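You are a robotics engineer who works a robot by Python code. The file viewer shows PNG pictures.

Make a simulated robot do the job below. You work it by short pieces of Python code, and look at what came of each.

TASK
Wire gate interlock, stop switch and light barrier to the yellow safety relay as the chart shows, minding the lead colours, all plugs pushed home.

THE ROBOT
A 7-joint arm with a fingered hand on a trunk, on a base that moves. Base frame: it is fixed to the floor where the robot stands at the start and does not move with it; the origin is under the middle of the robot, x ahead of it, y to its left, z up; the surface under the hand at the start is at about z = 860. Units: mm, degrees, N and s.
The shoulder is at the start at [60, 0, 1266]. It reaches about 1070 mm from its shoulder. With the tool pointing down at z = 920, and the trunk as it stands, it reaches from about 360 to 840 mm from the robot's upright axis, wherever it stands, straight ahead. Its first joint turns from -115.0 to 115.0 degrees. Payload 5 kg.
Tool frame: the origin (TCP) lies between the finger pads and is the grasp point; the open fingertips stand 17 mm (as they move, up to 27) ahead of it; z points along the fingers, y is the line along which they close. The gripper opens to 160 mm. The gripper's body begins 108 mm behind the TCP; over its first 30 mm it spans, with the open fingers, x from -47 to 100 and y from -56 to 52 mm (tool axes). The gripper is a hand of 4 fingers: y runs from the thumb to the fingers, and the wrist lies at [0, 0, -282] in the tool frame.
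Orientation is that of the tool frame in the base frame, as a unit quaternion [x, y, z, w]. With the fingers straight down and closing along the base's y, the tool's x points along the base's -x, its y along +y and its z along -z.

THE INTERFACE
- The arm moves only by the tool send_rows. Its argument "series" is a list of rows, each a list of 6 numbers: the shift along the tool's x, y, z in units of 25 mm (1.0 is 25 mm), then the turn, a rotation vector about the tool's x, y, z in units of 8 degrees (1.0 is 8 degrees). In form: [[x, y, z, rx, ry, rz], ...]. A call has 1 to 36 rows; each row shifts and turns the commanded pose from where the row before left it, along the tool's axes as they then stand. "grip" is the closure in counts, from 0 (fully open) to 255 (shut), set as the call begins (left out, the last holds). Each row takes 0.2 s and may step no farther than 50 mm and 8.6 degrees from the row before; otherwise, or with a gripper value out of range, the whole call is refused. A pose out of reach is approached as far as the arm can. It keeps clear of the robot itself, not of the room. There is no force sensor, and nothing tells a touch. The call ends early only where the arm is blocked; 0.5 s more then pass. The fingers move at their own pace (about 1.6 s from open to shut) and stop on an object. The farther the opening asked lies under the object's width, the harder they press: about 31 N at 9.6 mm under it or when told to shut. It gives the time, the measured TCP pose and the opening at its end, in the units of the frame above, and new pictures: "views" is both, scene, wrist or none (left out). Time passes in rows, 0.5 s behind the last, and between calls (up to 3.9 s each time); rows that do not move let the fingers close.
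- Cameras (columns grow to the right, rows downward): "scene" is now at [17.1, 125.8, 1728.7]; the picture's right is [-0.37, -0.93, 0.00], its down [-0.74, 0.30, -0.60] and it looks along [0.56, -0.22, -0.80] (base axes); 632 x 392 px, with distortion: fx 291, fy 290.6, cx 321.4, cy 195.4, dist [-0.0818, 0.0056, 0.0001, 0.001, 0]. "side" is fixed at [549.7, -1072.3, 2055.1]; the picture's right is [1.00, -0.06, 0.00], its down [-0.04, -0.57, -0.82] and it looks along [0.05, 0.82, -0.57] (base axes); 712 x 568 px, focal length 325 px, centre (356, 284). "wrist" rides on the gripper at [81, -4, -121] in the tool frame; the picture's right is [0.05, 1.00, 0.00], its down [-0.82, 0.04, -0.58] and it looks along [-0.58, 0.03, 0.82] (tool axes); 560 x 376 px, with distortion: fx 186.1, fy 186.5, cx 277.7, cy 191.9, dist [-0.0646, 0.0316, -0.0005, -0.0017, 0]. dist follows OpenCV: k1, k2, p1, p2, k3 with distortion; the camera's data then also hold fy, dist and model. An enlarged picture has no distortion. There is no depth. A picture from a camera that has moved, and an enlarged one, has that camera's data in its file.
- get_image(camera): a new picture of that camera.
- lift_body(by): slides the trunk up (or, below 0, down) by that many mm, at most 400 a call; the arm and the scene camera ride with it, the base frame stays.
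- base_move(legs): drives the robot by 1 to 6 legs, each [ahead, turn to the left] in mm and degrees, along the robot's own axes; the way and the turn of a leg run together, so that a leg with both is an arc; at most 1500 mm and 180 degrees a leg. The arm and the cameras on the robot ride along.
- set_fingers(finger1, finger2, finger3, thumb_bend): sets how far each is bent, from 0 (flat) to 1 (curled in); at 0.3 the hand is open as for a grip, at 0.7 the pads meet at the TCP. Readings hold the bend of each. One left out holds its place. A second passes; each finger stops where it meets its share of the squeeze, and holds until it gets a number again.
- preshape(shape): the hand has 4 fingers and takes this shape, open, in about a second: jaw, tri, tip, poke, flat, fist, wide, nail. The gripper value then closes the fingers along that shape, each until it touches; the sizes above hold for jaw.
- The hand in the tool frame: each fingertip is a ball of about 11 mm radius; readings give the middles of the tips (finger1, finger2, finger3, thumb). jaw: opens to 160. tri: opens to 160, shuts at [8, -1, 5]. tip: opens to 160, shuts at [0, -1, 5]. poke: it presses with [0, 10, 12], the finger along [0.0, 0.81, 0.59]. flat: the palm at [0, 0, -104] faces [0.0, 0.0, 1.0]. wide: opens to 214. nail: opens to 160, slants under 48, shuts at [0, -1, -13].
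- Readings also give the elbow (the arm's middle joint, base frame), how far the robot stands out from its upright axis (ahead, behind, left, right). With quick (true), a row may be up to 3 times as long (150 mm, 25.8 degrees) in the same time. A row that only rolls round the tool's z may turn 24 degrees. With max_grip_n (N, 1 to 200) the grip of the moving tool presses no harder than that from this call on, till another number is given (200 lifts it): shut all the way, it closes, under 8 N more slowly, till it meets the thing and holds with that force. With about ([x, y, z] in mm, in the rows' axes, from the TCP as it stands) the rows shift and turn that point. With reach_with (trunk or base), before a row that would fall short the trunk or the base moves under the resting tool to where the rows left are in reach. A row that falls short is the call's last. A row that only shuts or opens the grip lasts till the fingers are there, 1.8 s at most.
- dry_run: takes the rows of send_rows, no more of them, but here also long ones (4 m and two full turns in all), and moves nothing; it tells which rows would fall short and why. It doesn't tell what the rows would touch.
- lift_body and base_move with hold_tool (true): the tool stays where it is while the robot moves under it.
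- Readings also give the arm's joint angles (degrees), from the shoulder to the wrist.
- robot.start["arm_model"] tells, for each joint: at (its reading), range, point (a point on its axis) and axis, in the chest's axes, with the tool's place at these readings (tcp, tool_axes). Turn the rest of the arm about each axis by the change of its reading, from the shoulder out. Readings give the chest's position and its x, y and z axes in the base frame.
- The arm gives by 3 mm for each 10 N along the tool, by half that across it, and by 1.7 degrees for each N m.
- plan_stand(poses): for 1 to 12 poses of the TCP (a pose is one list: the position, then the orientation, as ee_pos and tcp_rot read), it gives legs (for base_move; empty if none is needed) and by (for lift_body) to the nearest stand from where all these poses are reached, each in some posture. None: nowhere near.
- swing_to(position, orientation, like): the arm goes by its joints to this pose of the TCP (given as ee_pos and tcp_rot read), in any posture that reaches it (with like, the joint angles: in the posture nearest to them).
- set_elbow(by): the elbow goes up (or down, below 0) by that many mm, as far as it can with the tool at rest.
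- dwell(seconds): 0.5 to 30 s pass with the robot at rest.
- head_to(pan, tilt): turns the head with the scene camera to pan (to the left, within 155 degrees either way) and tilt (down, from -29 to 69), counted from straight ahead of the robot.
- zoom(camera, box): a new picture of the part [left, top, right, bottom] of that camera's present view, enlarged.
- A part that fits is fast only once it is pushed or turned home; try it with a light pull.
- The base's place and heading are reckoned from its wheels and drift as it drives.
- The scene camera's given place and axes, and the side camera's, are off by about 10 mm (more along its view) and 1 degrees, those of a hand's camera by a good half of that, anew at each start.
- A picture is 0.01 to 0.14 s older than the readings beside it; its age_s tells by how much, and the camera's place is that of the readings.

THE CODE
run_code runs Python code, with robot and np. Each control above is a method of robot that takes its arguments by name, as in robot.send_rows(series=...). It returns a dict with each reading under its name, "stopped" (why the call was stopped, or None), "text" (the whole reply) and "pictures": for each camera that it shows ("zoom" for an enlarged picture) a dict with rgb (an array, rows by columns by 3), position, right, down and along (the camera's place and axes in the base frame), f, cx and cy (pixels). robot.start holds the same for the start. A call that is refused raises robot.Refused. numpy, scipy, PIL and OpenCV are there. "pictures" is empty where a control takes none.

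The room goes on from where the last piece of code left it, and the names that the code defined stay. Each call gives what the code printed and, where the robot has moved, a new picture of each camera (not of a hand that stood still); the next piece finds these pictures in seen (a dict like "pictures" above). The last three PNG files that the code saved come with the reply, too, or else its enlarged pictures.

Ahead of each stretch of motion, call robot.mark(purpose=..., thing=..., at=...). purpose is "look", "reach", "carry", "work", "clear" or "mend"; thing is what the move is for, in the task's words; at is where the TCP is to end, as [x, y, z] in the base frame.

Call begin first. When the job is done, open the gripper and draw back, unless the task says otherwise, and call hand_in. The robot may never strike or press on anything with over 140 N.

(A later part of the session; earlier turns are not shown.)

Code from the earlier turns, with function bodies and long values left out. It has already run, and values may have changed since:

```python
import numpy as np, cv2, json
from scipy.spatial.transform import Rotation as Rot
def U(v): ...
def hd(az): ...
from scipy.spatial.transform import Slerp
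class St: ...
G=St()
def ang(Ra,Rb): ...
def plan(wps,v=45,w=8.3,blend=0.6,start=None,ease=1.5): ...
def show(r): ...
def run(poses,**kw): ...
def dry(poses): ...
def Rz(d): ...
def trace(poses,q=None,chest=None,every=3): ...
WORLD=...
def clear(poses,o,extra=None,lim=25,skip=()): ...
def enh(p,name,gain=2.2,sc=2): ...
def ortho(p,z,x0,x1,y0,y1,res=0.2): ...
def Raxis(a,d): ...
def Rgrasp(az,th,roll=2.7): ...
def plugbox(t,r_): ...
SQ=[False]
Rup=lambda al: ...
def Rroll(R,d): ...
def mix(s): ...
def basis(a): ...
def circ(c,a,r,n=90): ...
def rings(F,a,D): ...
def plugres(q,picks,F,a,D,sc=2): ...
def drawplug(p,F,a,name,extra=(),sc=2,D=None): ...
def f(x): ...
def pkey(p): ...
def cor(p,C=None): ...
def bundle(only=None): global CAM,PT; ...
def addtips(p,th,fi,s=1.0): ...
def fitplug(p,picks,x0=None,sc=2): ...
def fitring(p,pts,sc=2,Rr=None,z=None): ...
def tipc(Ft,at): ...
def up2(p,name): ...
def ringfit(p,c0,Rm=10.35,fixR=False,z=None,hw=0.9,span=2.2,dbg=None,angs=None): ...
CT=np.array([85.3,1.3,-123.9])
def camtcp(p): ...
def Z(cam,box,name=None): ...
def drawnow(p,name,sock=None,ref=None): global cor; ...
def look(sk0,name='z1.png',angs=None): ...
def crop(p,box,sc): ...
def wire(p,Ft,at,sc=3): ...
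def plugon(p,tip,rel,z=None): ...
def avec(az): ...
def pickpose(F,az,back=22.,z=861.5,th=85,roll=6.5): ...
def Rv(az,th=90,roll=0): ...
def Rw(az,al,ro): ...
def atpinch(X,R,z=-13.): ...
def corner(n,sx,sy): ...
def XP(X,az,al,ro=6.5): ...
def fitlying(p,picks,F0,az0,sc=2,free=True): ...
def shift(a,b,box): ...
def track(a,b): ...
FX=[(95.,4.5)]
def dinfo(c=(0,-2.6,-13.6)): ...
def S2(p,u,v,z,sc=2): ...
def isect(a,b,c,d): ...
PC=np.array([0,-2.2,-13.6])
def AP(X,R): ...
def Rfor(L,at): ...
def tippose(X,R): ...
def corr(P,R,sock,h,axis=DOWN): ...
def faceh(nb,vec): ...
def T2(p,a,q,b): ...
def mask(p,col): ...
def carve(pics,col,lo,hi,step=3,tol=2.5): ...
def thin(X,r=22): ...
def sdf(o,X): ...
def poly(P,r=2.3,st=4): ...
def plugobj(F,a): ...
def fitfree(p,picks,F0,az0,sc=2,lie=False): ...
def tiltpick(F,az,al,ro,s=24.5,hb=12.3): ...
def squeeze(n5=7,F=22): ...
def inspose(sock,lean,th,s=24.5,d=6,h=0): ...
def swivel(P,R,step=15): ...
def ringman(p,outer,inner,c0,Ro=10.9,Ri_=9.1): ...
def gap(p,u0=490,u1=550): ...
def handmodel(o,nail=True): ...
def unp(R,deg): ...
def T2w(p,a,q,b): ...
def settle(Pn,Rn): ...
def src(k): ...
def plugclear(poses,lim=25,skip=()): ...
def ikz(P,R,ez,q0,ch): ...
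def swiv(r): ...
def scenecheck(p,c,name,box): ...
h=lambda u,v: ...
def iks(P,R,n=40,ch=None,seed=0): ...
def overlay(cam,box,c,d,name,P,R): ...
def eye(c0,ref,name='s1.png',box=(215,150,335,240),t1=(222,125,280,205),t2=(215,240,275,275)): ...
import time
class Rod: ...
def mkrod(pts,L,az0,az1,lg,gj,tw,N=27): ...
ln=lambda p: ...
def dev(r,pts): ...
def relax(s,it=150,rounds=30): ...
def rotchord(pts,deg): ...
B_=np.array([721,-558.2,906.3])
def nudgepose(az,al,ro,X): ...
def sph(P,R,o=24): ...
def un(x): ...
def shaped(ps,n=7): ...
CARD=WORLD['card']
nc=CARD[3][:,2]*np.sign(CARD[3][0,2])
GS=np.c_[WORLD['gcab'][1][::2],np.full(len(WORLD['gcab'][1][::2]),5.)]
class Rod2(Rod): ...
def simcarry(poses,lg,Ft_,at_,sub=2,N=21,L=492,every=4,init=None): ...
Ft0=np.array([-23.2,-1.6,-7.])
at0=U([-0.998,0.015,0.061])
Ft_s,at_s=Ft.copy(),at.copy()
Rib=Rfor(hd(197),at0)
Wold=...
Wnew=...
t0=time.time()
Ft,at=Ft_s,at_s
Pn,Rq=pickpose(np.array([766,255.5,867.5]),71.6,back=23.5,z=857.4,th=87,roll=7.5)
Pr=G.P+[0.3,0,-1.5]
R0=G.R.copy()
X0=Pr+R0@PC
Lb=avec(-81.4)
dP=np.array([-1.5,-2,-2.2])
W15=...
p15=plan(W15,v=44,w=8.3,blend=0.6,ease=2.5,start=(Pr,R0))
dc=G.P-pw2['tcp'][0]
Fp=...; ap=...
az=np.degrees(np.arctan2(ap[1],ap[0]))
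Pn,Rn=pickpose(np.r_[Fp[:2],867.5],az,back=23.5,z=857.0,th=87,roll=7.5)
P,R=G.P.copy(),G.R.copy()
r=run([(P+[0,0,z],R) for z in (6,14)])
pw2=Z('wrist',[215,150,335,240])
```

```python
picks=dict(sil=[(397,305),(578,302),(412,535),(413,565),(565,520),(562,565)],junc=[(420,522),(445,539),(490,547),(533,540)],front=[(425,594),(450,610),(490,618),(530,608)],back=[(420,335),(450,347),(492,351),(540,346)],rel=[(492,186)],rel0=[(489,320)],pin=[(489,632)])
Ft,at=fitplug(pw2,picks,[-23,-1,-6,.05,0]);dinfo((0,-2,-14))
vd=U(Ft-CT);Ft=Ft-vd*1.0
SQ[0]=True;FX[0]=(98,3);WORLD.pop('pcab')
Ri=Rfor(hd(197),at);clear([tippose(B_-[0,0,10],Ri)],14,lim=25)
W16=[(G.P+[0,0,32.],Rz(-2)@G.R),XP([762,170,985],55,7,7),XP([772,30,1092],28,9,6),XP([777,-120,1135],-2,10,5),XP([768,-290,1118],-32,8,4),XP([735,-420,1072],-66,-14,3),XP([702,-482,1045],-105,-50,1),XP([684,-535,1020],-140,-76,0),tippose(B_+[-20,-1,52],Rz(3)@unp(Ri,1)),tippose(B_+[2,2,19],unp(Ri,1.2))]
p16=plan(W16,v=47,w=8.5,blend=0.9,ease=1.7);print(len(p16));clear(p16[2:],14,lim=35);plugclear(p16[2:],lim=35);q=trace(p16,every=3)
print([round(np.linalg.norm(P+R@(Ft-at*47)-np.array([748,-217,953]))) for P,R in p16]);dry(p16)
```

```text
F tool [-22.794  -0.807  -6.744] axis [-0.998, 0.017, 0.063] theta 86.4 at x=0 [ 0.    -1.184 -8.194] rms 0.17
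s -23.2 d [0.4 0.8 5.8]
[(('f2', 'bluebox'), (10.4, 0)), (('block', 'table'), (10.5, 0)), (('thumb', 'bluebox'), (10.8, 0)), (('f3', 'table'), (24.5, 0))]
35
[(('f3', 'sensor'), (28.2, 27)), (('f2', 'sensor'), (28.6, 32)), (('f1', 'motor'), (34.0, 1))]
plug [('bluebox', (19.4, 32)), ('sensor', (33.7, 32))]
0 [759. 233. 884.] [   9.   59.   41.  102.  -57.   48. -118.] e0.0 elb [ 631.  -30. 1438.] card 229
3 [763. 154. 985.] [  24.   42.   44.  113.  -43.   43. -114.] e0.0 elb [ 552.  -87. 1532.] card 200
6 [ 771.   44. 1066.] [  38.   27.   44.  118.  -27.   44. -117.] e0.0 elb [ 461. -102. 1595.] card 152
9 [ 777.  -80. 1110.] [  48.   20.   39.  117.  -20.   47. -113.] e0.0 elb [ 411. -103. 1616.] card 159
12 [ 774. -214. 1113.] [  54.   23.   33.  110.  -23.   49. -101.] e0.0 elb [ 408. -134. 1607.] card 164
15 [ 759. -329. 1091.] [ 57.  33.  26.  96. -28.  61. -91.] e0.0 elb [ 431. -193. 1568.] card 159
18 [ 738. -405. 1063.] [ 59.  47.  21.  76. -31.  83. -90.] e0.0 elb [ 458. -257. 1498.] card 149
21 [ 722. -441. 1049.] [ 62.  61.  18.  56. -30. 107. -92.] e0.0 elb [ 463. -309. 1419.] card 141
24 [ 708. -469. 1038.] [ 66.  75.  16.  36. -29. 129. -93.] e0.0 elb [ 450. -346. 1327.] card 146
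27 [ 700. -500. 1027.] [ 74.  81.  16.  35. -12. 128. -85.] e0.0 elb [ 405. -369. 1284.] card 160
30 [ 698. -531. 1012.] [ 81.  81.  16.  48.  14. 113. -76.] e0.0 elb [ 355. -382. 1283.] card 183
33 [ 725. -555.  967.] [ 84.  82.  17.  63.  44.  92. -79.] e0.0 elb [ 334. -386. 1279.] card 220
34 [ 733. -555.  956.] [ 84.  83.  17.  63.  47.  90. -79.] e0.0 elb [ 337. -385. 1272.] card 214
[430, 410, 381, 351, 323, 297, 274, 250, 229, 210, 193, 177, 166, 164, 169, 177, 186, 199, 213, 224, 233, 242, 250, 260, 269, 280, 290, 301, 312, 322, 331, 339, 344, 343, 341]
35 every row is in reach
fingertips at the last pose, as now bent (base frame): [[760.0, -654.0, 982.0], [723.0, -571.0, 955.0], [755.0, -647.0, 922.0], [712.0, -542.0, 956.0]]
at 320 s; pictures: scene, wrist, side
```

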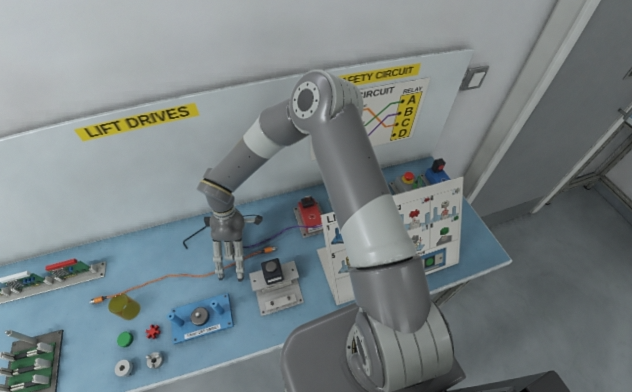

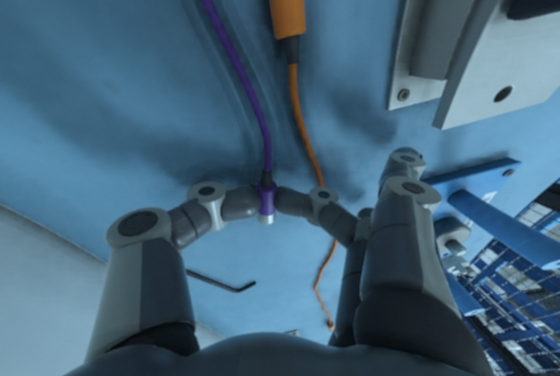

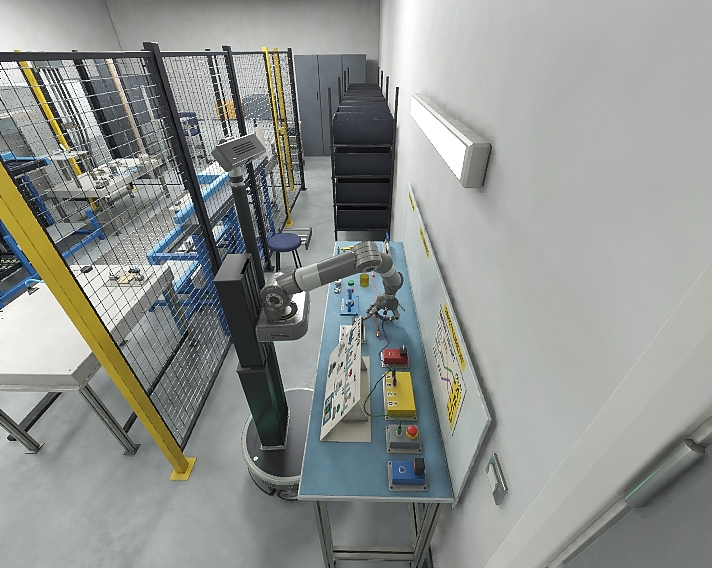

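```python
W16a=[(G.P+[0,0,32.],Rz(-2)@G.R),XP([762,170,990],55,7,7),XP([772,30,1112],28,9,6),XP([777,-120,1165],-2,10,5),XP([768,-290,1135],-32,8,4),XP([738,-410,1078],-62,-11,3)]
pa=plan(W16a,v=44,w=8.0,blend=0.9,ease=2);print(len(pa))
robot.mark(purpose='carry',thing='other purple plug to the light barrier socket',at=[float(a) for a in tippose(B_-[0,0,9.4],Ri)[0]])
pref=pw2;r=run(pa);swiv(r)
pw2=Z('wrist',[215,150,335,240]);print(shift(pref,pw2,(218,85,275,175)),shift(pref,pw2,(210,255,280,300)))
pd=Z('side',[330,330,460,480],'s1.png');pwc=Z('wrist',[0,0,400,270]);up2(pwc,'s2.png')
```

```text
21
t 324.2 stopped None P [ 737.6 -405.2 1062.9] err [-0.707  1.827 -2.409] rot err [0.23, 0.32, -0.11] w 9.0 bend [0.19, 0.74, 0.27, 0.88] 
 tips [[29.8, 102.2, 2.0], [-0.3, 13.3, -12.6], [-30.1, 95.5, 3.2], [0.3, -17.5, -16.3]] q [60.8, 47.6, 26.2, 76.9, -36.6, 81.7, -86.6] elb [453.3, -261.0, 1500.8] chest [225.0, -0.6, 1263.9]
elbow [453.3, -261.0, 1500.8] forearm axis-card 265 (radius 45)
(-1.0, -1.5, 0.64) (-3.5, 0.25, 0.8)
at 324 s; pictures: scene, wrist, side, s1.png, s2.png
```

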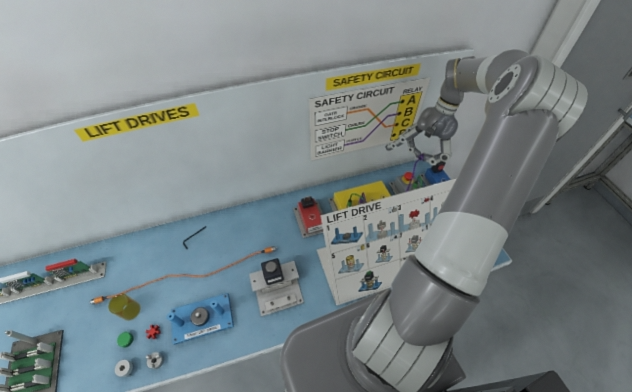

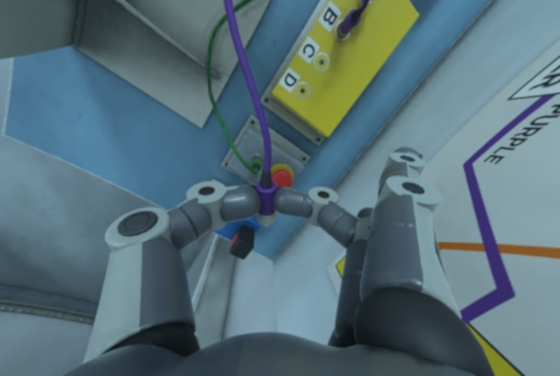

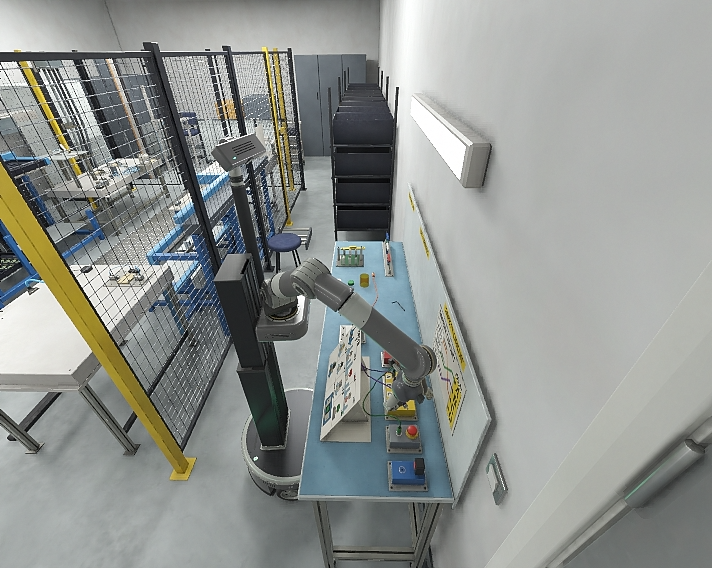

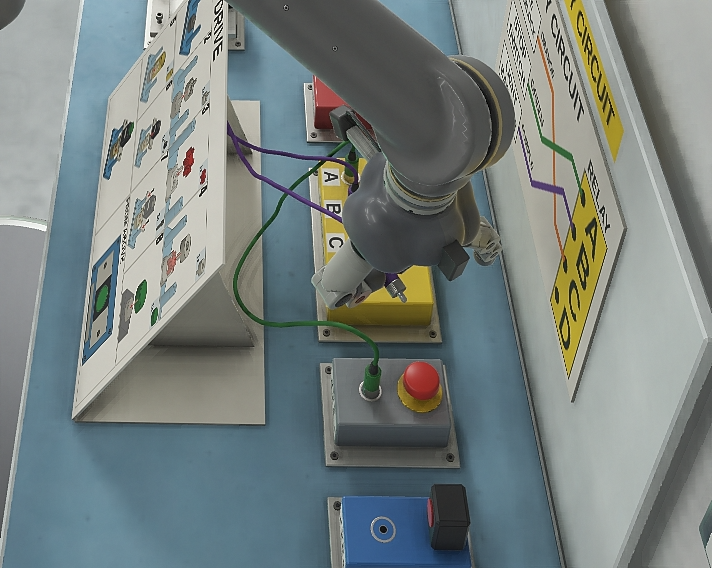

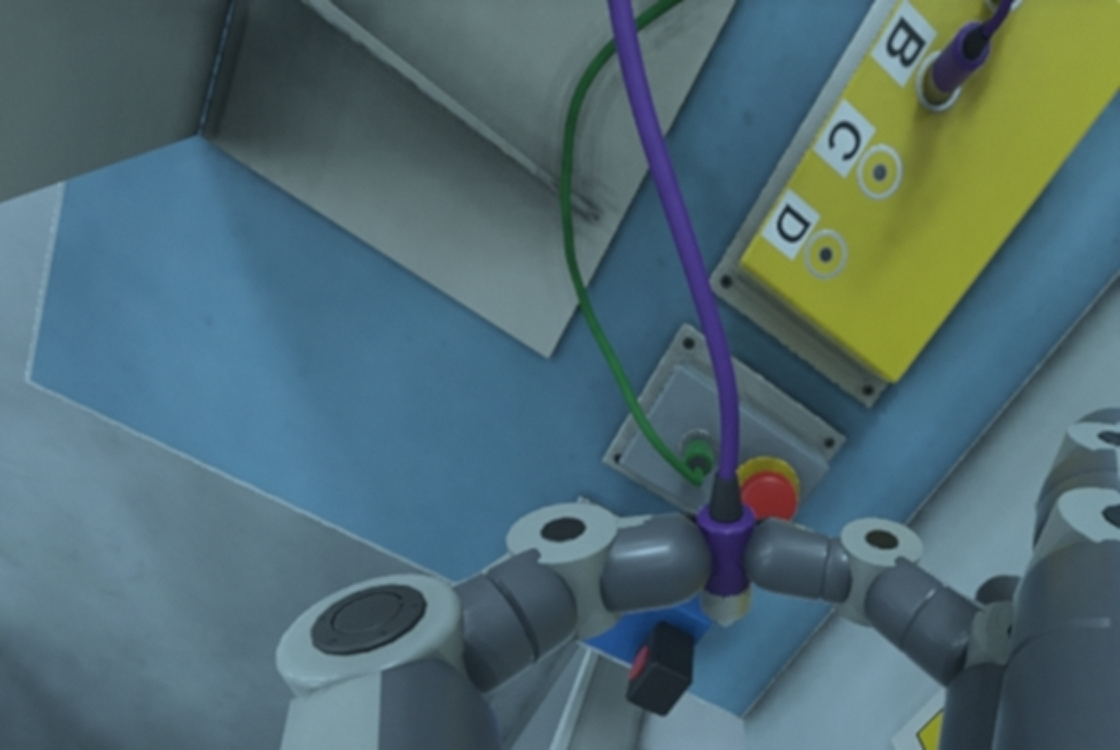

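```python
W16b=[XP([702,-482,1048],-105,-50,1),XP([682,-535,1022],-140,-76,0),tippose(B_+[-20,-1,52],Rz(3)@unp(Ri,1)),tippose(B_+[2,2,17],unp(Ri,1.2))]
pb=plan(W16b,v=36,w=8.2,blend=0.9,ease=2);print(len(pb));clear(pb,14,lim=30)
pref=pw2;r=run(pb);swiv(r)
bx=(215,160,335,250);pw2=Z('wrist',list(bx));up2(pw2,'s1.png');print(pw2['tcp'][0])
pd=Z('side',[330,345,460,500],'s2.png')
```

```text
18
[(('f2', 'sensor'), (28.6, 17))]
t 328.1 stopped None P [ 729.9 -556.   952.3] err [-2.617 -0.922 -1.764] rot err [0.3, -0.1, 0.16] w 8.4 bend [0.19, 0.74, 0.27, 0.88] 
 tips [[29.8, 102.2, 2.0], [-0.5, 13.2, -12.0], [-29.2, 93.6, 4.7], [0.3, -17.5, -16.3]] q [93.3, 88.6, 34.1, 62.5, 31.9, 79.1, -70.2] elb [284.9, -390.9, 1244.3] chest [225.0, -0.6, 1263.9]
elbow [284.9, -390.9, 1244.3] forearm axis-card 241 (radius 45)
[ 729.627 -556.513  950.955]
at 328 s; pictures: scene, wrist, side, s1.png, s2.png
```

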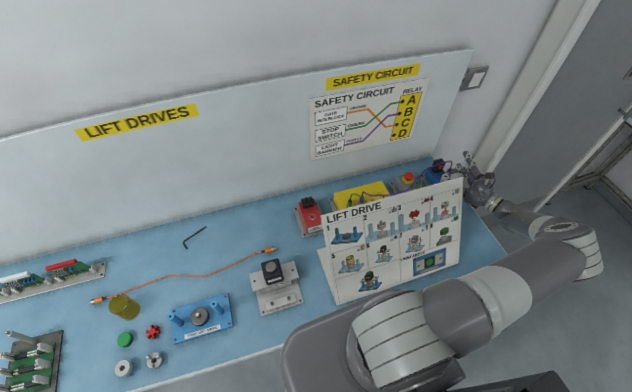

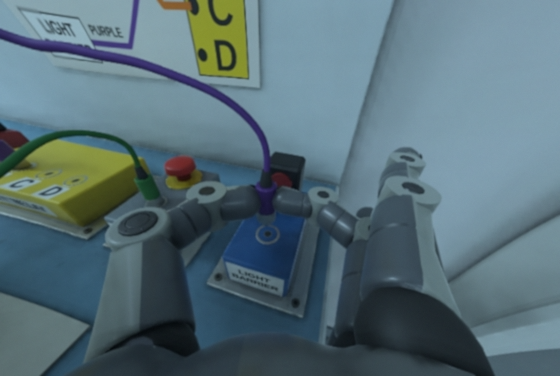

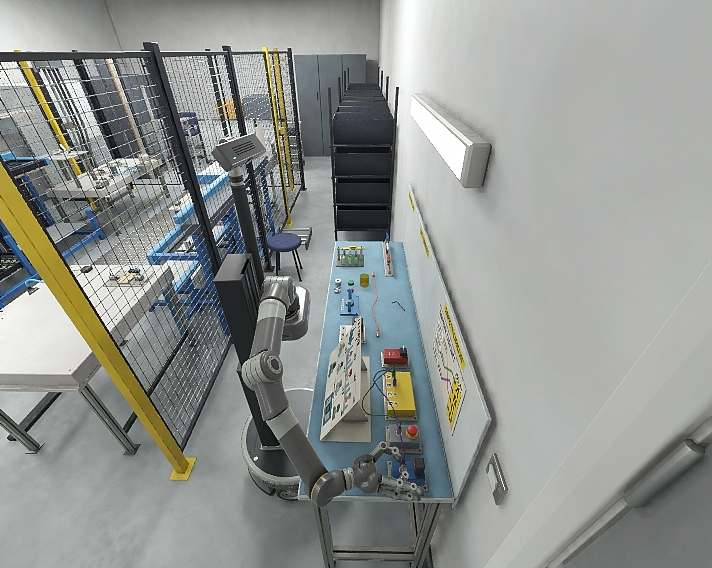

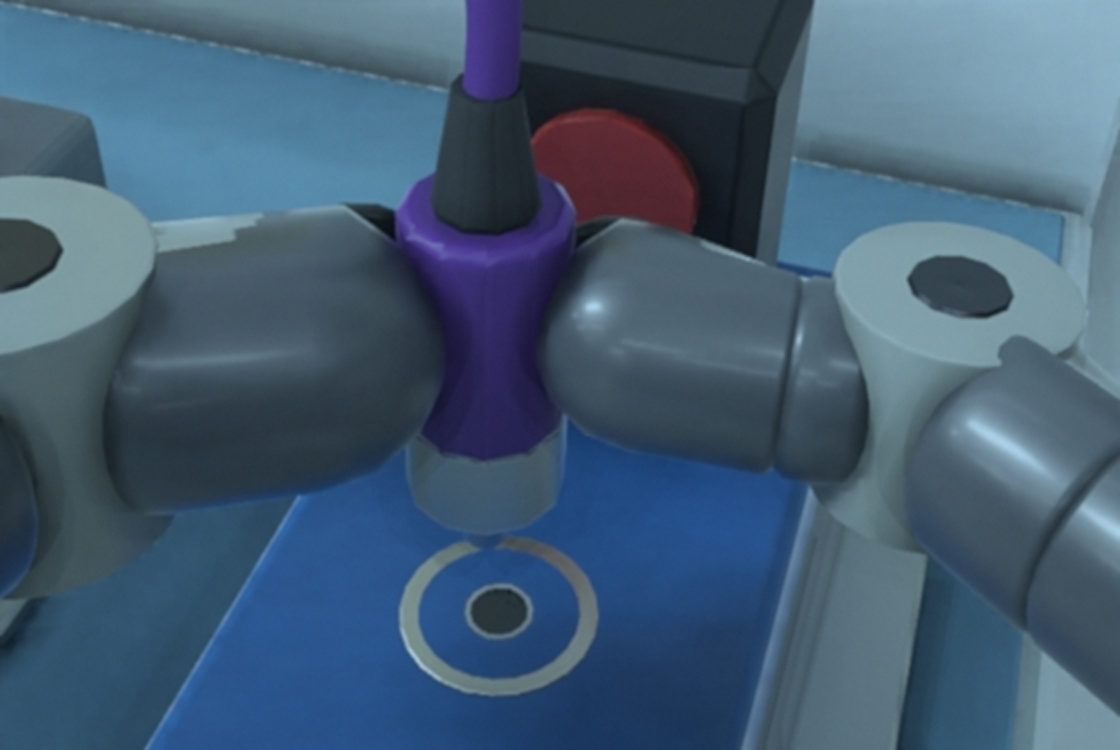

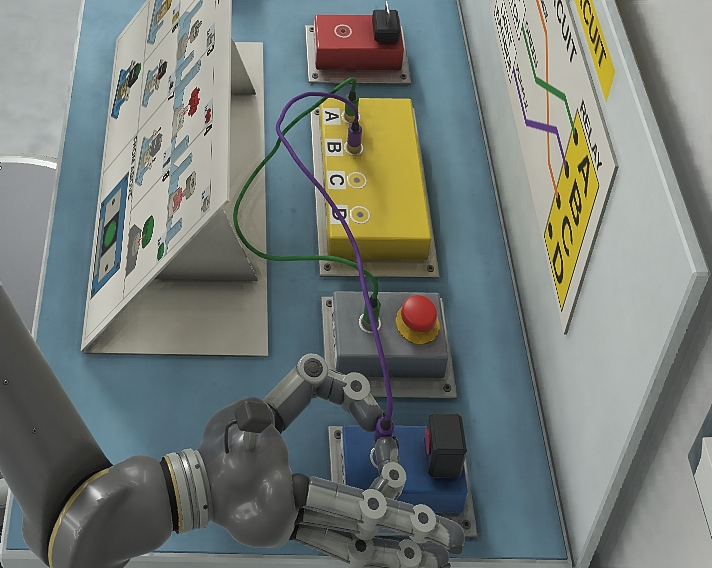

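```python
picks=dict(sil=[(395,220),(576,218),(407,450),(410,485),(567,430),(563,480)],junc=[(418,435),(445,453),(487,460),(530,452)],front=[(422,508),(450,527),(487,534),(528,524)],back=[(415,248),(450,263),(490,267),(540,260)],rel=[(492,102)],rel0=[(487,235)],pin=[(487,549)])
Ft,at=fitplug(pw2,picks,[-23,-1,-6,.05,0]);vd=U(Ft-CT);Ft=Ft-vd*1.8;dinfo((0,-2.2,-14))
P,R=pw2['tcp'];cg,*i_=ringfit(pw2,S2(pw2,499,611,906.3),Rm=10.0,fixR=True);print('blue',cg,i_)
print('pin centre - socket',P+R@tipc(Ft,at)-cg,'axis',(R@at).round(3).tolist())
pg=overlay('side',[398,456,412,474],cg,(10,0),'s2.png',P,R)
```

```text
F tool [-22.159  -0.974  -7.207] axis [-0.997, 0.016, 0.07] theta 86.0 at x=0 [ 0.    -1.331 -8.755] rms 0.12
s -21.3 d [0.3 0.9 4. ]
blue [ 720.954 -558.347  907.302] [10.0, 72, 0.049]
pin centre - socket [-1.65   0.753 16.72 ] axis [-0.012, 0.001, -1.0]
at 328 s; pictures: s2.png
```

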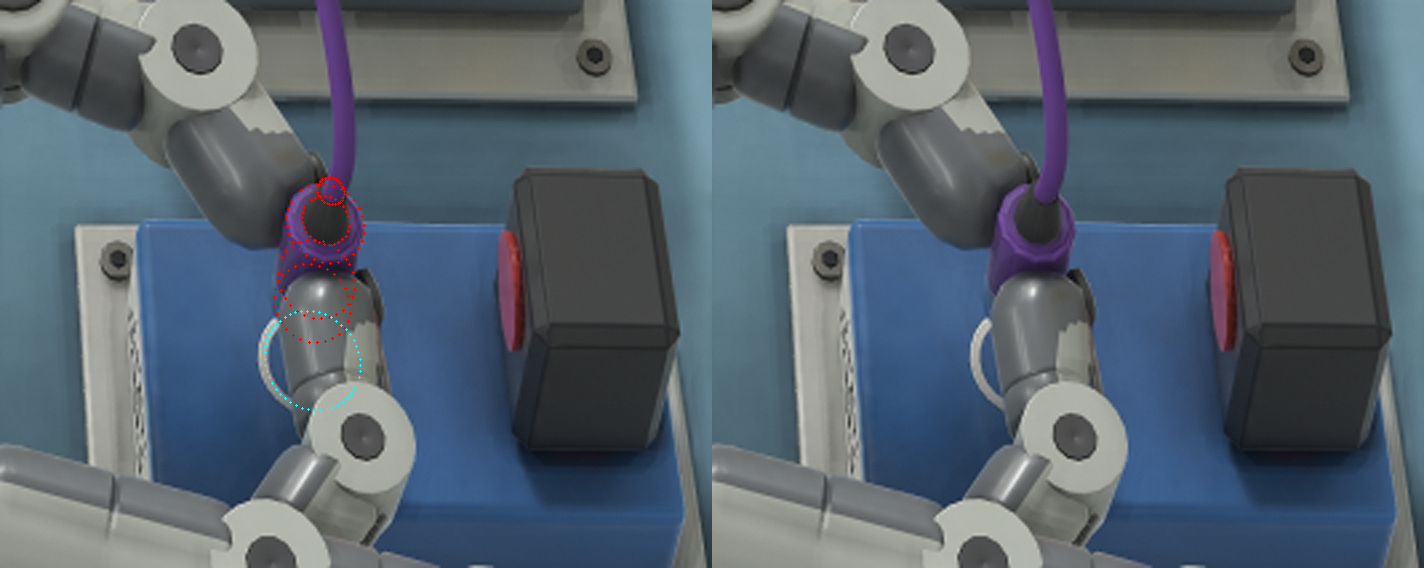

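```python
Ft=Ft+vd*0.4;axw=np.array([-0.015,0,-1.])
Pq,Rq_=corr(P,R,cg,2.8,axis=axw);print(Pq-G.P,ang(G.R,Rq_))
Pz,Rz_=corr(P,R,cg,-9.4,axis=axw);clear([(Pz+(P-G.P),Rz_)],14,lim=25)
r=run(plan([(Pq,Rq_)],v=5,w=1.5,blend=0,ease=0.8))
T1=(218,60,270,140);T2_=(210,205,278,250)
pw4,cg,off=eye(cg,pw2,box=bx,t1=T1,t2=T2_)
```

```text
[  1.462  -0.803 -11.059] 0.16221065133662
[(('f2', 'bluebox'), (11.3, 0)), (('thumb', 'bluebox'), (11.5, 0)), (('block', 'table'), (14.0, 0)), (('f3', 'table'), (25.0, 0))]
t 329.4 stopped None P [ 733.2 -557.5  941.5] err [-0.779 -1.62  -1.504] rot err [0.19, -0.27, 0.01] w 8.4 bend [0.19, 0.74, 0.27, 0.88] 
 tips [[29.8, 102.2, 2.0], [-0.5, 13.2, -12.0], [-29.2, 93.6, 4.7], [0.3, -17.5, -16.3]] q [92.6, 90.0, 34.0, 60.6, 31.7, 79.2, -70.2] elb [292.0, -387.2, 1232.9] chest [224.9, -0.5, 1263.9]
plug shift px (0.0, 0.0, 0.98) (0.25, -0.5, 0.98) sock [ 720.963 -559.328  906.144] [10.0, 59, 0.048] pin centre off [1.84, 0.17, 5.8] face h 12.6 cam-cmd [-1.1 -2.3 -3.8]
at 329 s; pictures: scene, wrist, side, s1.png
```

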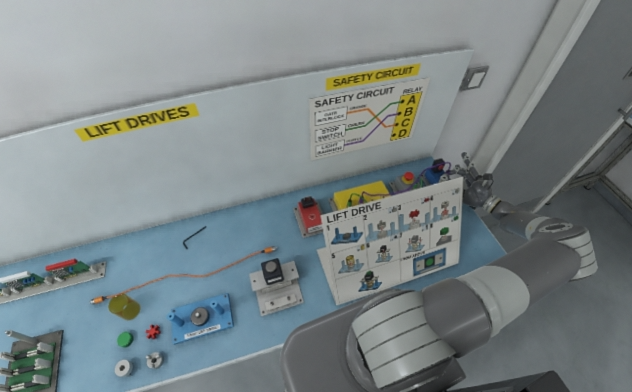

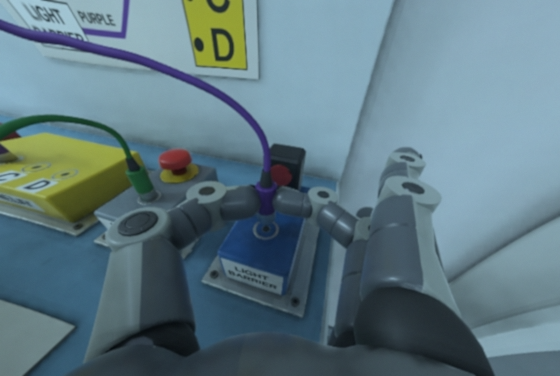

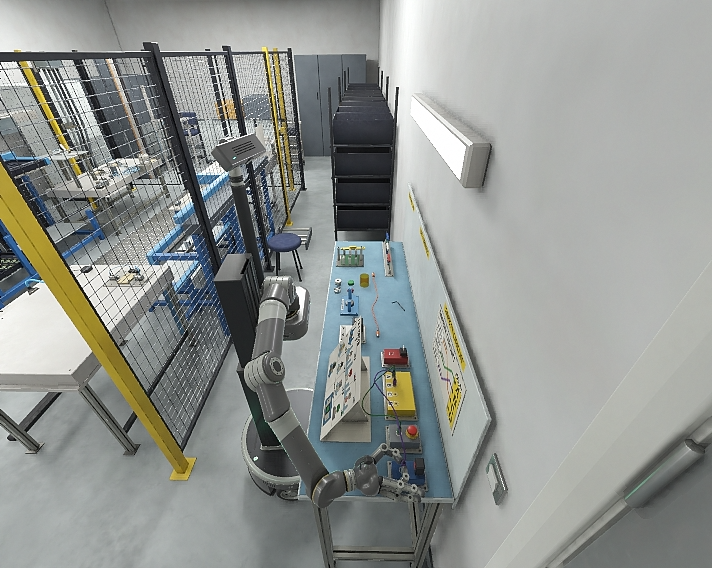

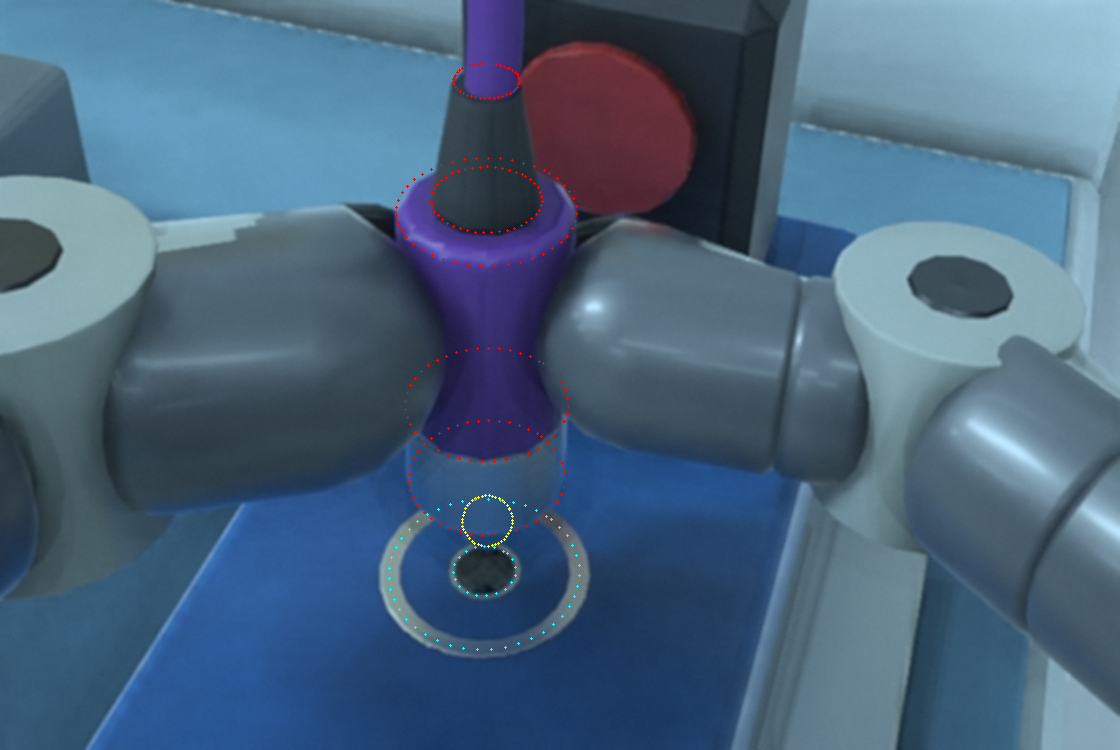

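```python
robot.mark(purpose='work',thing='purple plug into the light barrier socket',at=[float(a) for a in G.P-[0,0,13]])
P0=G.P+np.array([-1.9,-0.3,0])
r=run([(P0-[0,0,z],G.R) for z in (0.8,3.0,5.2,7.4,9.5)],max_grip_n=30)
pw4,cg,off=eye(cg,pw2,box=bx,t1=T1,t2=T2_)
```

```text
t 330.8 stopped None P [ 730.8 -556.8  933.1] err [-1.279 -0.62  -0.404] rot err [-0.11, 0.18, -0.06] w 5.9 bend [0.19, 0.73, 0.27, 0.87] 
 tips [[29.8, 102.2, 2.0], [-0.5, 13.2, -12.0], [-29.2, 93.6, 4.7], [0.0, -16.9, -15.0]] q [92.5, 90.7, 33.6, 60.1, 31.5, 79.2, -70.5] elb [293.5, -386.3, 1230.8] chest [226.0, -1.0, 1265.0]
plug shift px (2.25, -3.0, 0.96) (3.75, -6.25, 0.91) sock [ 720.962 -558.68   905.976] [10.0, 57, 0.05] pin centre off [-0.14, 0.36, -2.05] face h 4.7 cam-cmd [-1.  -1.  -2.4]
at 331 s; pictures: scene, wrist, side, s1.png
```

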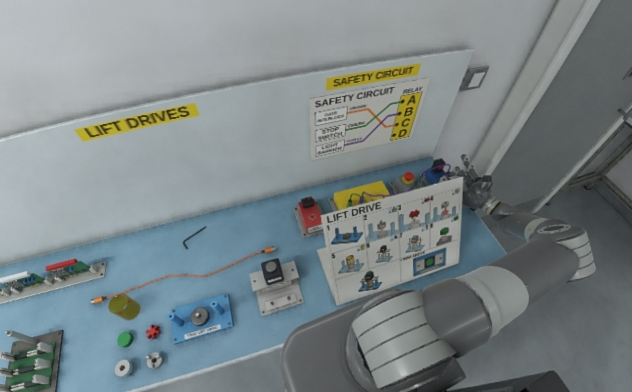

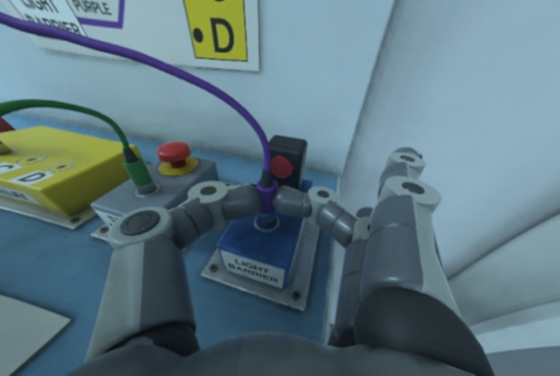

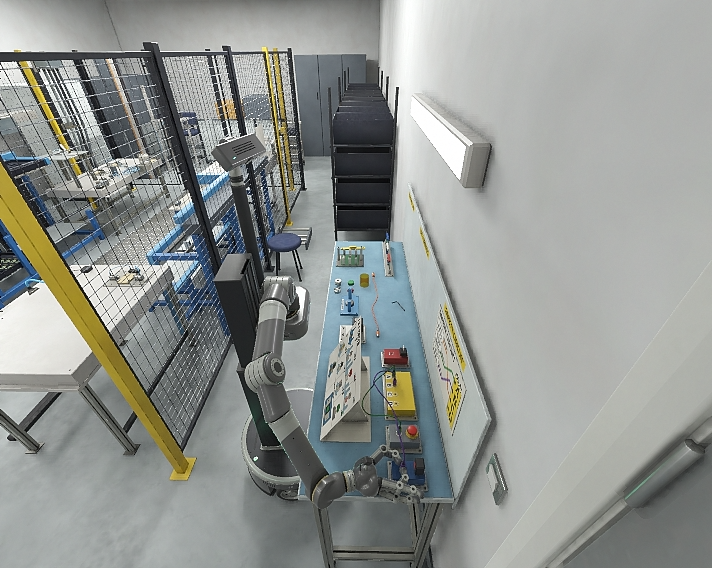

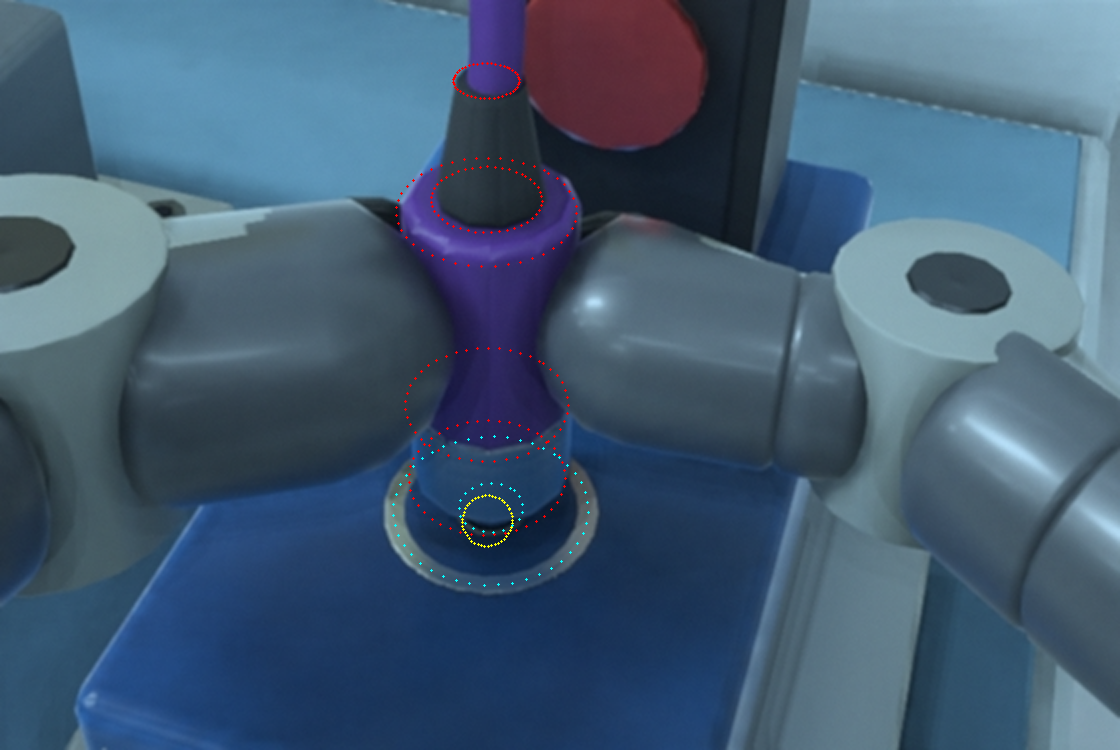

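```python
r=run([(G.P-[0,0,z],G.R) for z in (2,4,6,8,10,11.2,12.2)])
pz1=Z('wrist',[245,200,290,235]);up2(pz1,'s1.png');print(gap(pz1,480,550));print('cam-cmd',pz1['tcp'][0]-G.P)
```

```text
t 332.2 stopped None P [ 730.1 -555.8  926.4] err [-1.979  0.38   5.096] rot err [0.08, -0.12, -0.23] w 5.8 bend [0.19, 0.74, 0.27, 0.87] 
 tips [[29.8, 102.2, 2.0], [-0.5, 13.2, -12.0], [-29.2, 93.6, 4.7], [0.0, -16.9, -15.0]] q [92.0, 92.1, 33.6, 58.3, 31.1, 80.1, -70.7] elb [293.1, -386.1, 1218.9] chest [224.6, 0.7, 1267.1]
[(466, -2.3), (477, -3.0), (504, 10.2), (541, 3.9), (548, -13.4)]
cam-cmd [-1.58  -1.81   3.957]
at 332 s; pictures: scene, wrist, side, s1.png
```

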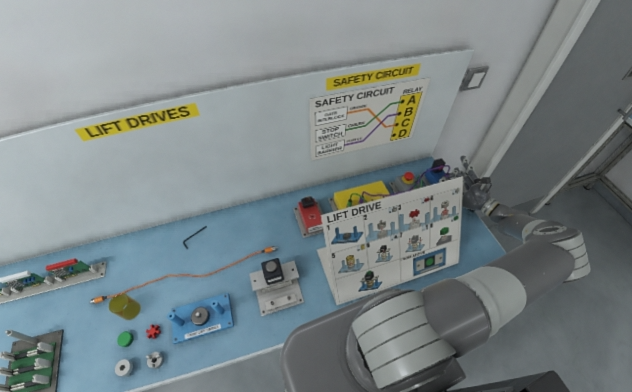

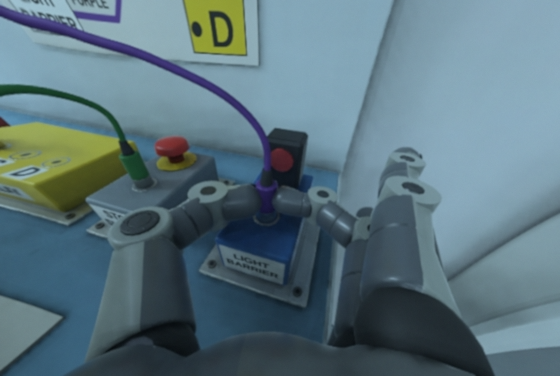

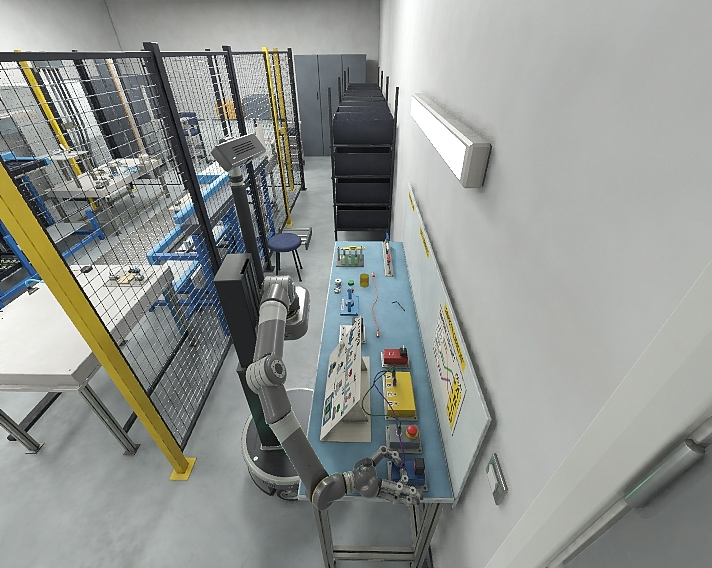

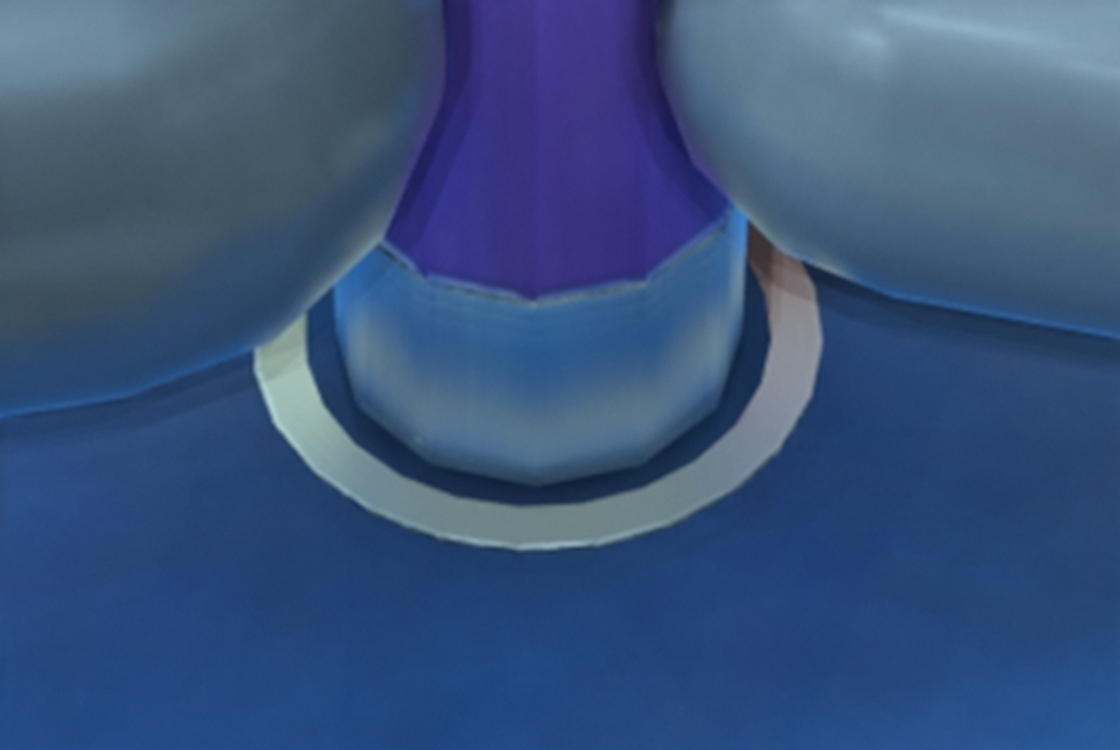

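```python
Ph=G.P.copy();r=run([(Ph+[0,0,4],G.R),(Ph+[0,0,8.2],G.R)])
pz2=Z('wrist',[245,200,290,235]);print(gap(pz2,480,550));up2(pz2,'s1.png');print('cam-cmd',pz2['tcp'][0]-G.P)
pd=Z('side',[355,360,425,470],'s2.png');ps2=Z('scene',[340,145,460,215],'s3.png');pwc=Z('wrist',[0,0,330,230])
X=carve([pd,ps2],'purple',(600,-570,930),(790,-170,1120),step=3,tol=1.2);print(thin(X[np.argsort(X[:,1])],22).round(0).tolist())
X=carve([pd,pwc],'purple',(600,-570,930),(790,-170,1120),step=3,tol=1.5);print(thin(X[np.argsort(X[:,1])],22).round(0).tolist())
X=carve([pd,pwc],'green',(580,-440,880),(770,-150,1080),step=3,tol=1.5);print('grn',thin(X[np.argsort(X[:,1])],25).round(0).tolist())
```

```text
t 332.8 stopped None P [ 729.9 -555.5  926.8] err [-2.179  0.68  -2.704] rot err [0.05, 0.2, -0.07] w 5.5 bend [0.19, 0.73, 0.27, 0.87] 
 tips [[29.8, 102.2, 2.0], [-0.5, 13.2, -12.0], [-29.2, 93.6, 4.7], [0.0, -16.9, -15.0]] q [92.3, 91.4, 33.5, 59.3, 31.3, 79.5, -70.7] elb [290.0, -386.7, 1225.2] chest [225.4, -1.3, 1265.7]
[(467, -2.5), (479, -3.1), (507, 9.8), (542, 1.9), (551, -10.6)]
cam-cmd [-2.662 -0.242 -3.895]
[[757.0, -565.0, 944.0], [725.0, -558.0, 952.0], [722.0, -556.0, 934.0], [724.0, -549.0, 981.0], [721.0, -531.0, 996.0], [718.0, -513.0, 1004.0], [716.0, -494.0, 1008.0], [712.0, -487.0, 1017.0], [713.0, -473.0, 1013.0], [711.0, -459.0, 1021.0], [713.0, -447.0, 1016.0], [709.0, -433.0, 1024.0], [723.0, -426.0, 948.0], [714.0, -425.0, 1003.0], [718.0, -422.0, 976.0], [706.0, -416.0, 1021.0], [724.0, -414.0, 935.0], [696.0, -409.0, 1043.0], [720.0, -415.0, 953.0], [709.0, -410.0, 1002.0], [682.0, -398.0, 1064.0], [696.0, -398.0, 1032.0], [667.0, -393.0, 1087.0], [654.0, -387.0, 1107.0], [686.0, -387.0, 1044.0], [677.0, -376.0, 1053.0], [647.0, -376.0, 1115.0], [679.0, -373.0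, 1038.0], [657.0, -378.0, 1098.0], [667.0, -359.0, 1048.0], [657.0, -348.0, 1061.0], [714.0, -348.0, 938.0], [646.0, -343.0, 1113.0], [665.0, -343.0, 1031.0], [654.0, -334.0, 1051.0], [703.0, -337.0, 957.0], [646.0, -334.0, 1079.0], [665.0, -332.0, 1019.0], [646.0, -335.0, 1101.0], [656.0, -324.0, 1036.0], [692.0, -330.0, 974.0], [647.0, -320.0, 1059.0], [648.0, -313.0, 1048.0], [656.0, -280.0, 1039.0], [663.0, -261.0, 1031.0], [675.0, -244.0, 1023.0], [742.0, -237.0, 953.0], [689.0, -229.0, 1013.0], [745.0, -217.0, 964.0], [746.0, -215.0, 934.0], [706.0, -218.0, 1001.0], [731.0, -210.0, 983.0], [718.0, -211.0, 991.0], [720.0, -194.0, 970.0], [710.0, -193.0, 971.0]]
[[719.0, -560.0, 942.0], [724.0, -554.0, 970.0], [726.0, -553.0, 932.0], [722.0, -542.0, 989.0], [719.0, -524.0, 1001.0], [716.0, -504.0, 1009.0], [712.0, -491.0, 1025.0], [713.0, -481.0, 1016.0], [712.0, -466.0, 1020.0], [712.0, -446.0, 1020.0], [710.0, -428.0, 1022.0], [705.0, -342.0, 953.0]]
grn [[733.0, -430.0, 938.0], [737.0, -421.0, 915.0], [731.0, -423.0, 973.0], [702.0, -412.0, 990.0], [739.0, -414.0, 941.0], [743.0, -401.0, 910.0], [742.0, -402.0, 925.0], [748.0, -389.0, 898.0]]
at 333 s; pictures: scene, wrist, side, s1.png, s2.png, s3.png
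```

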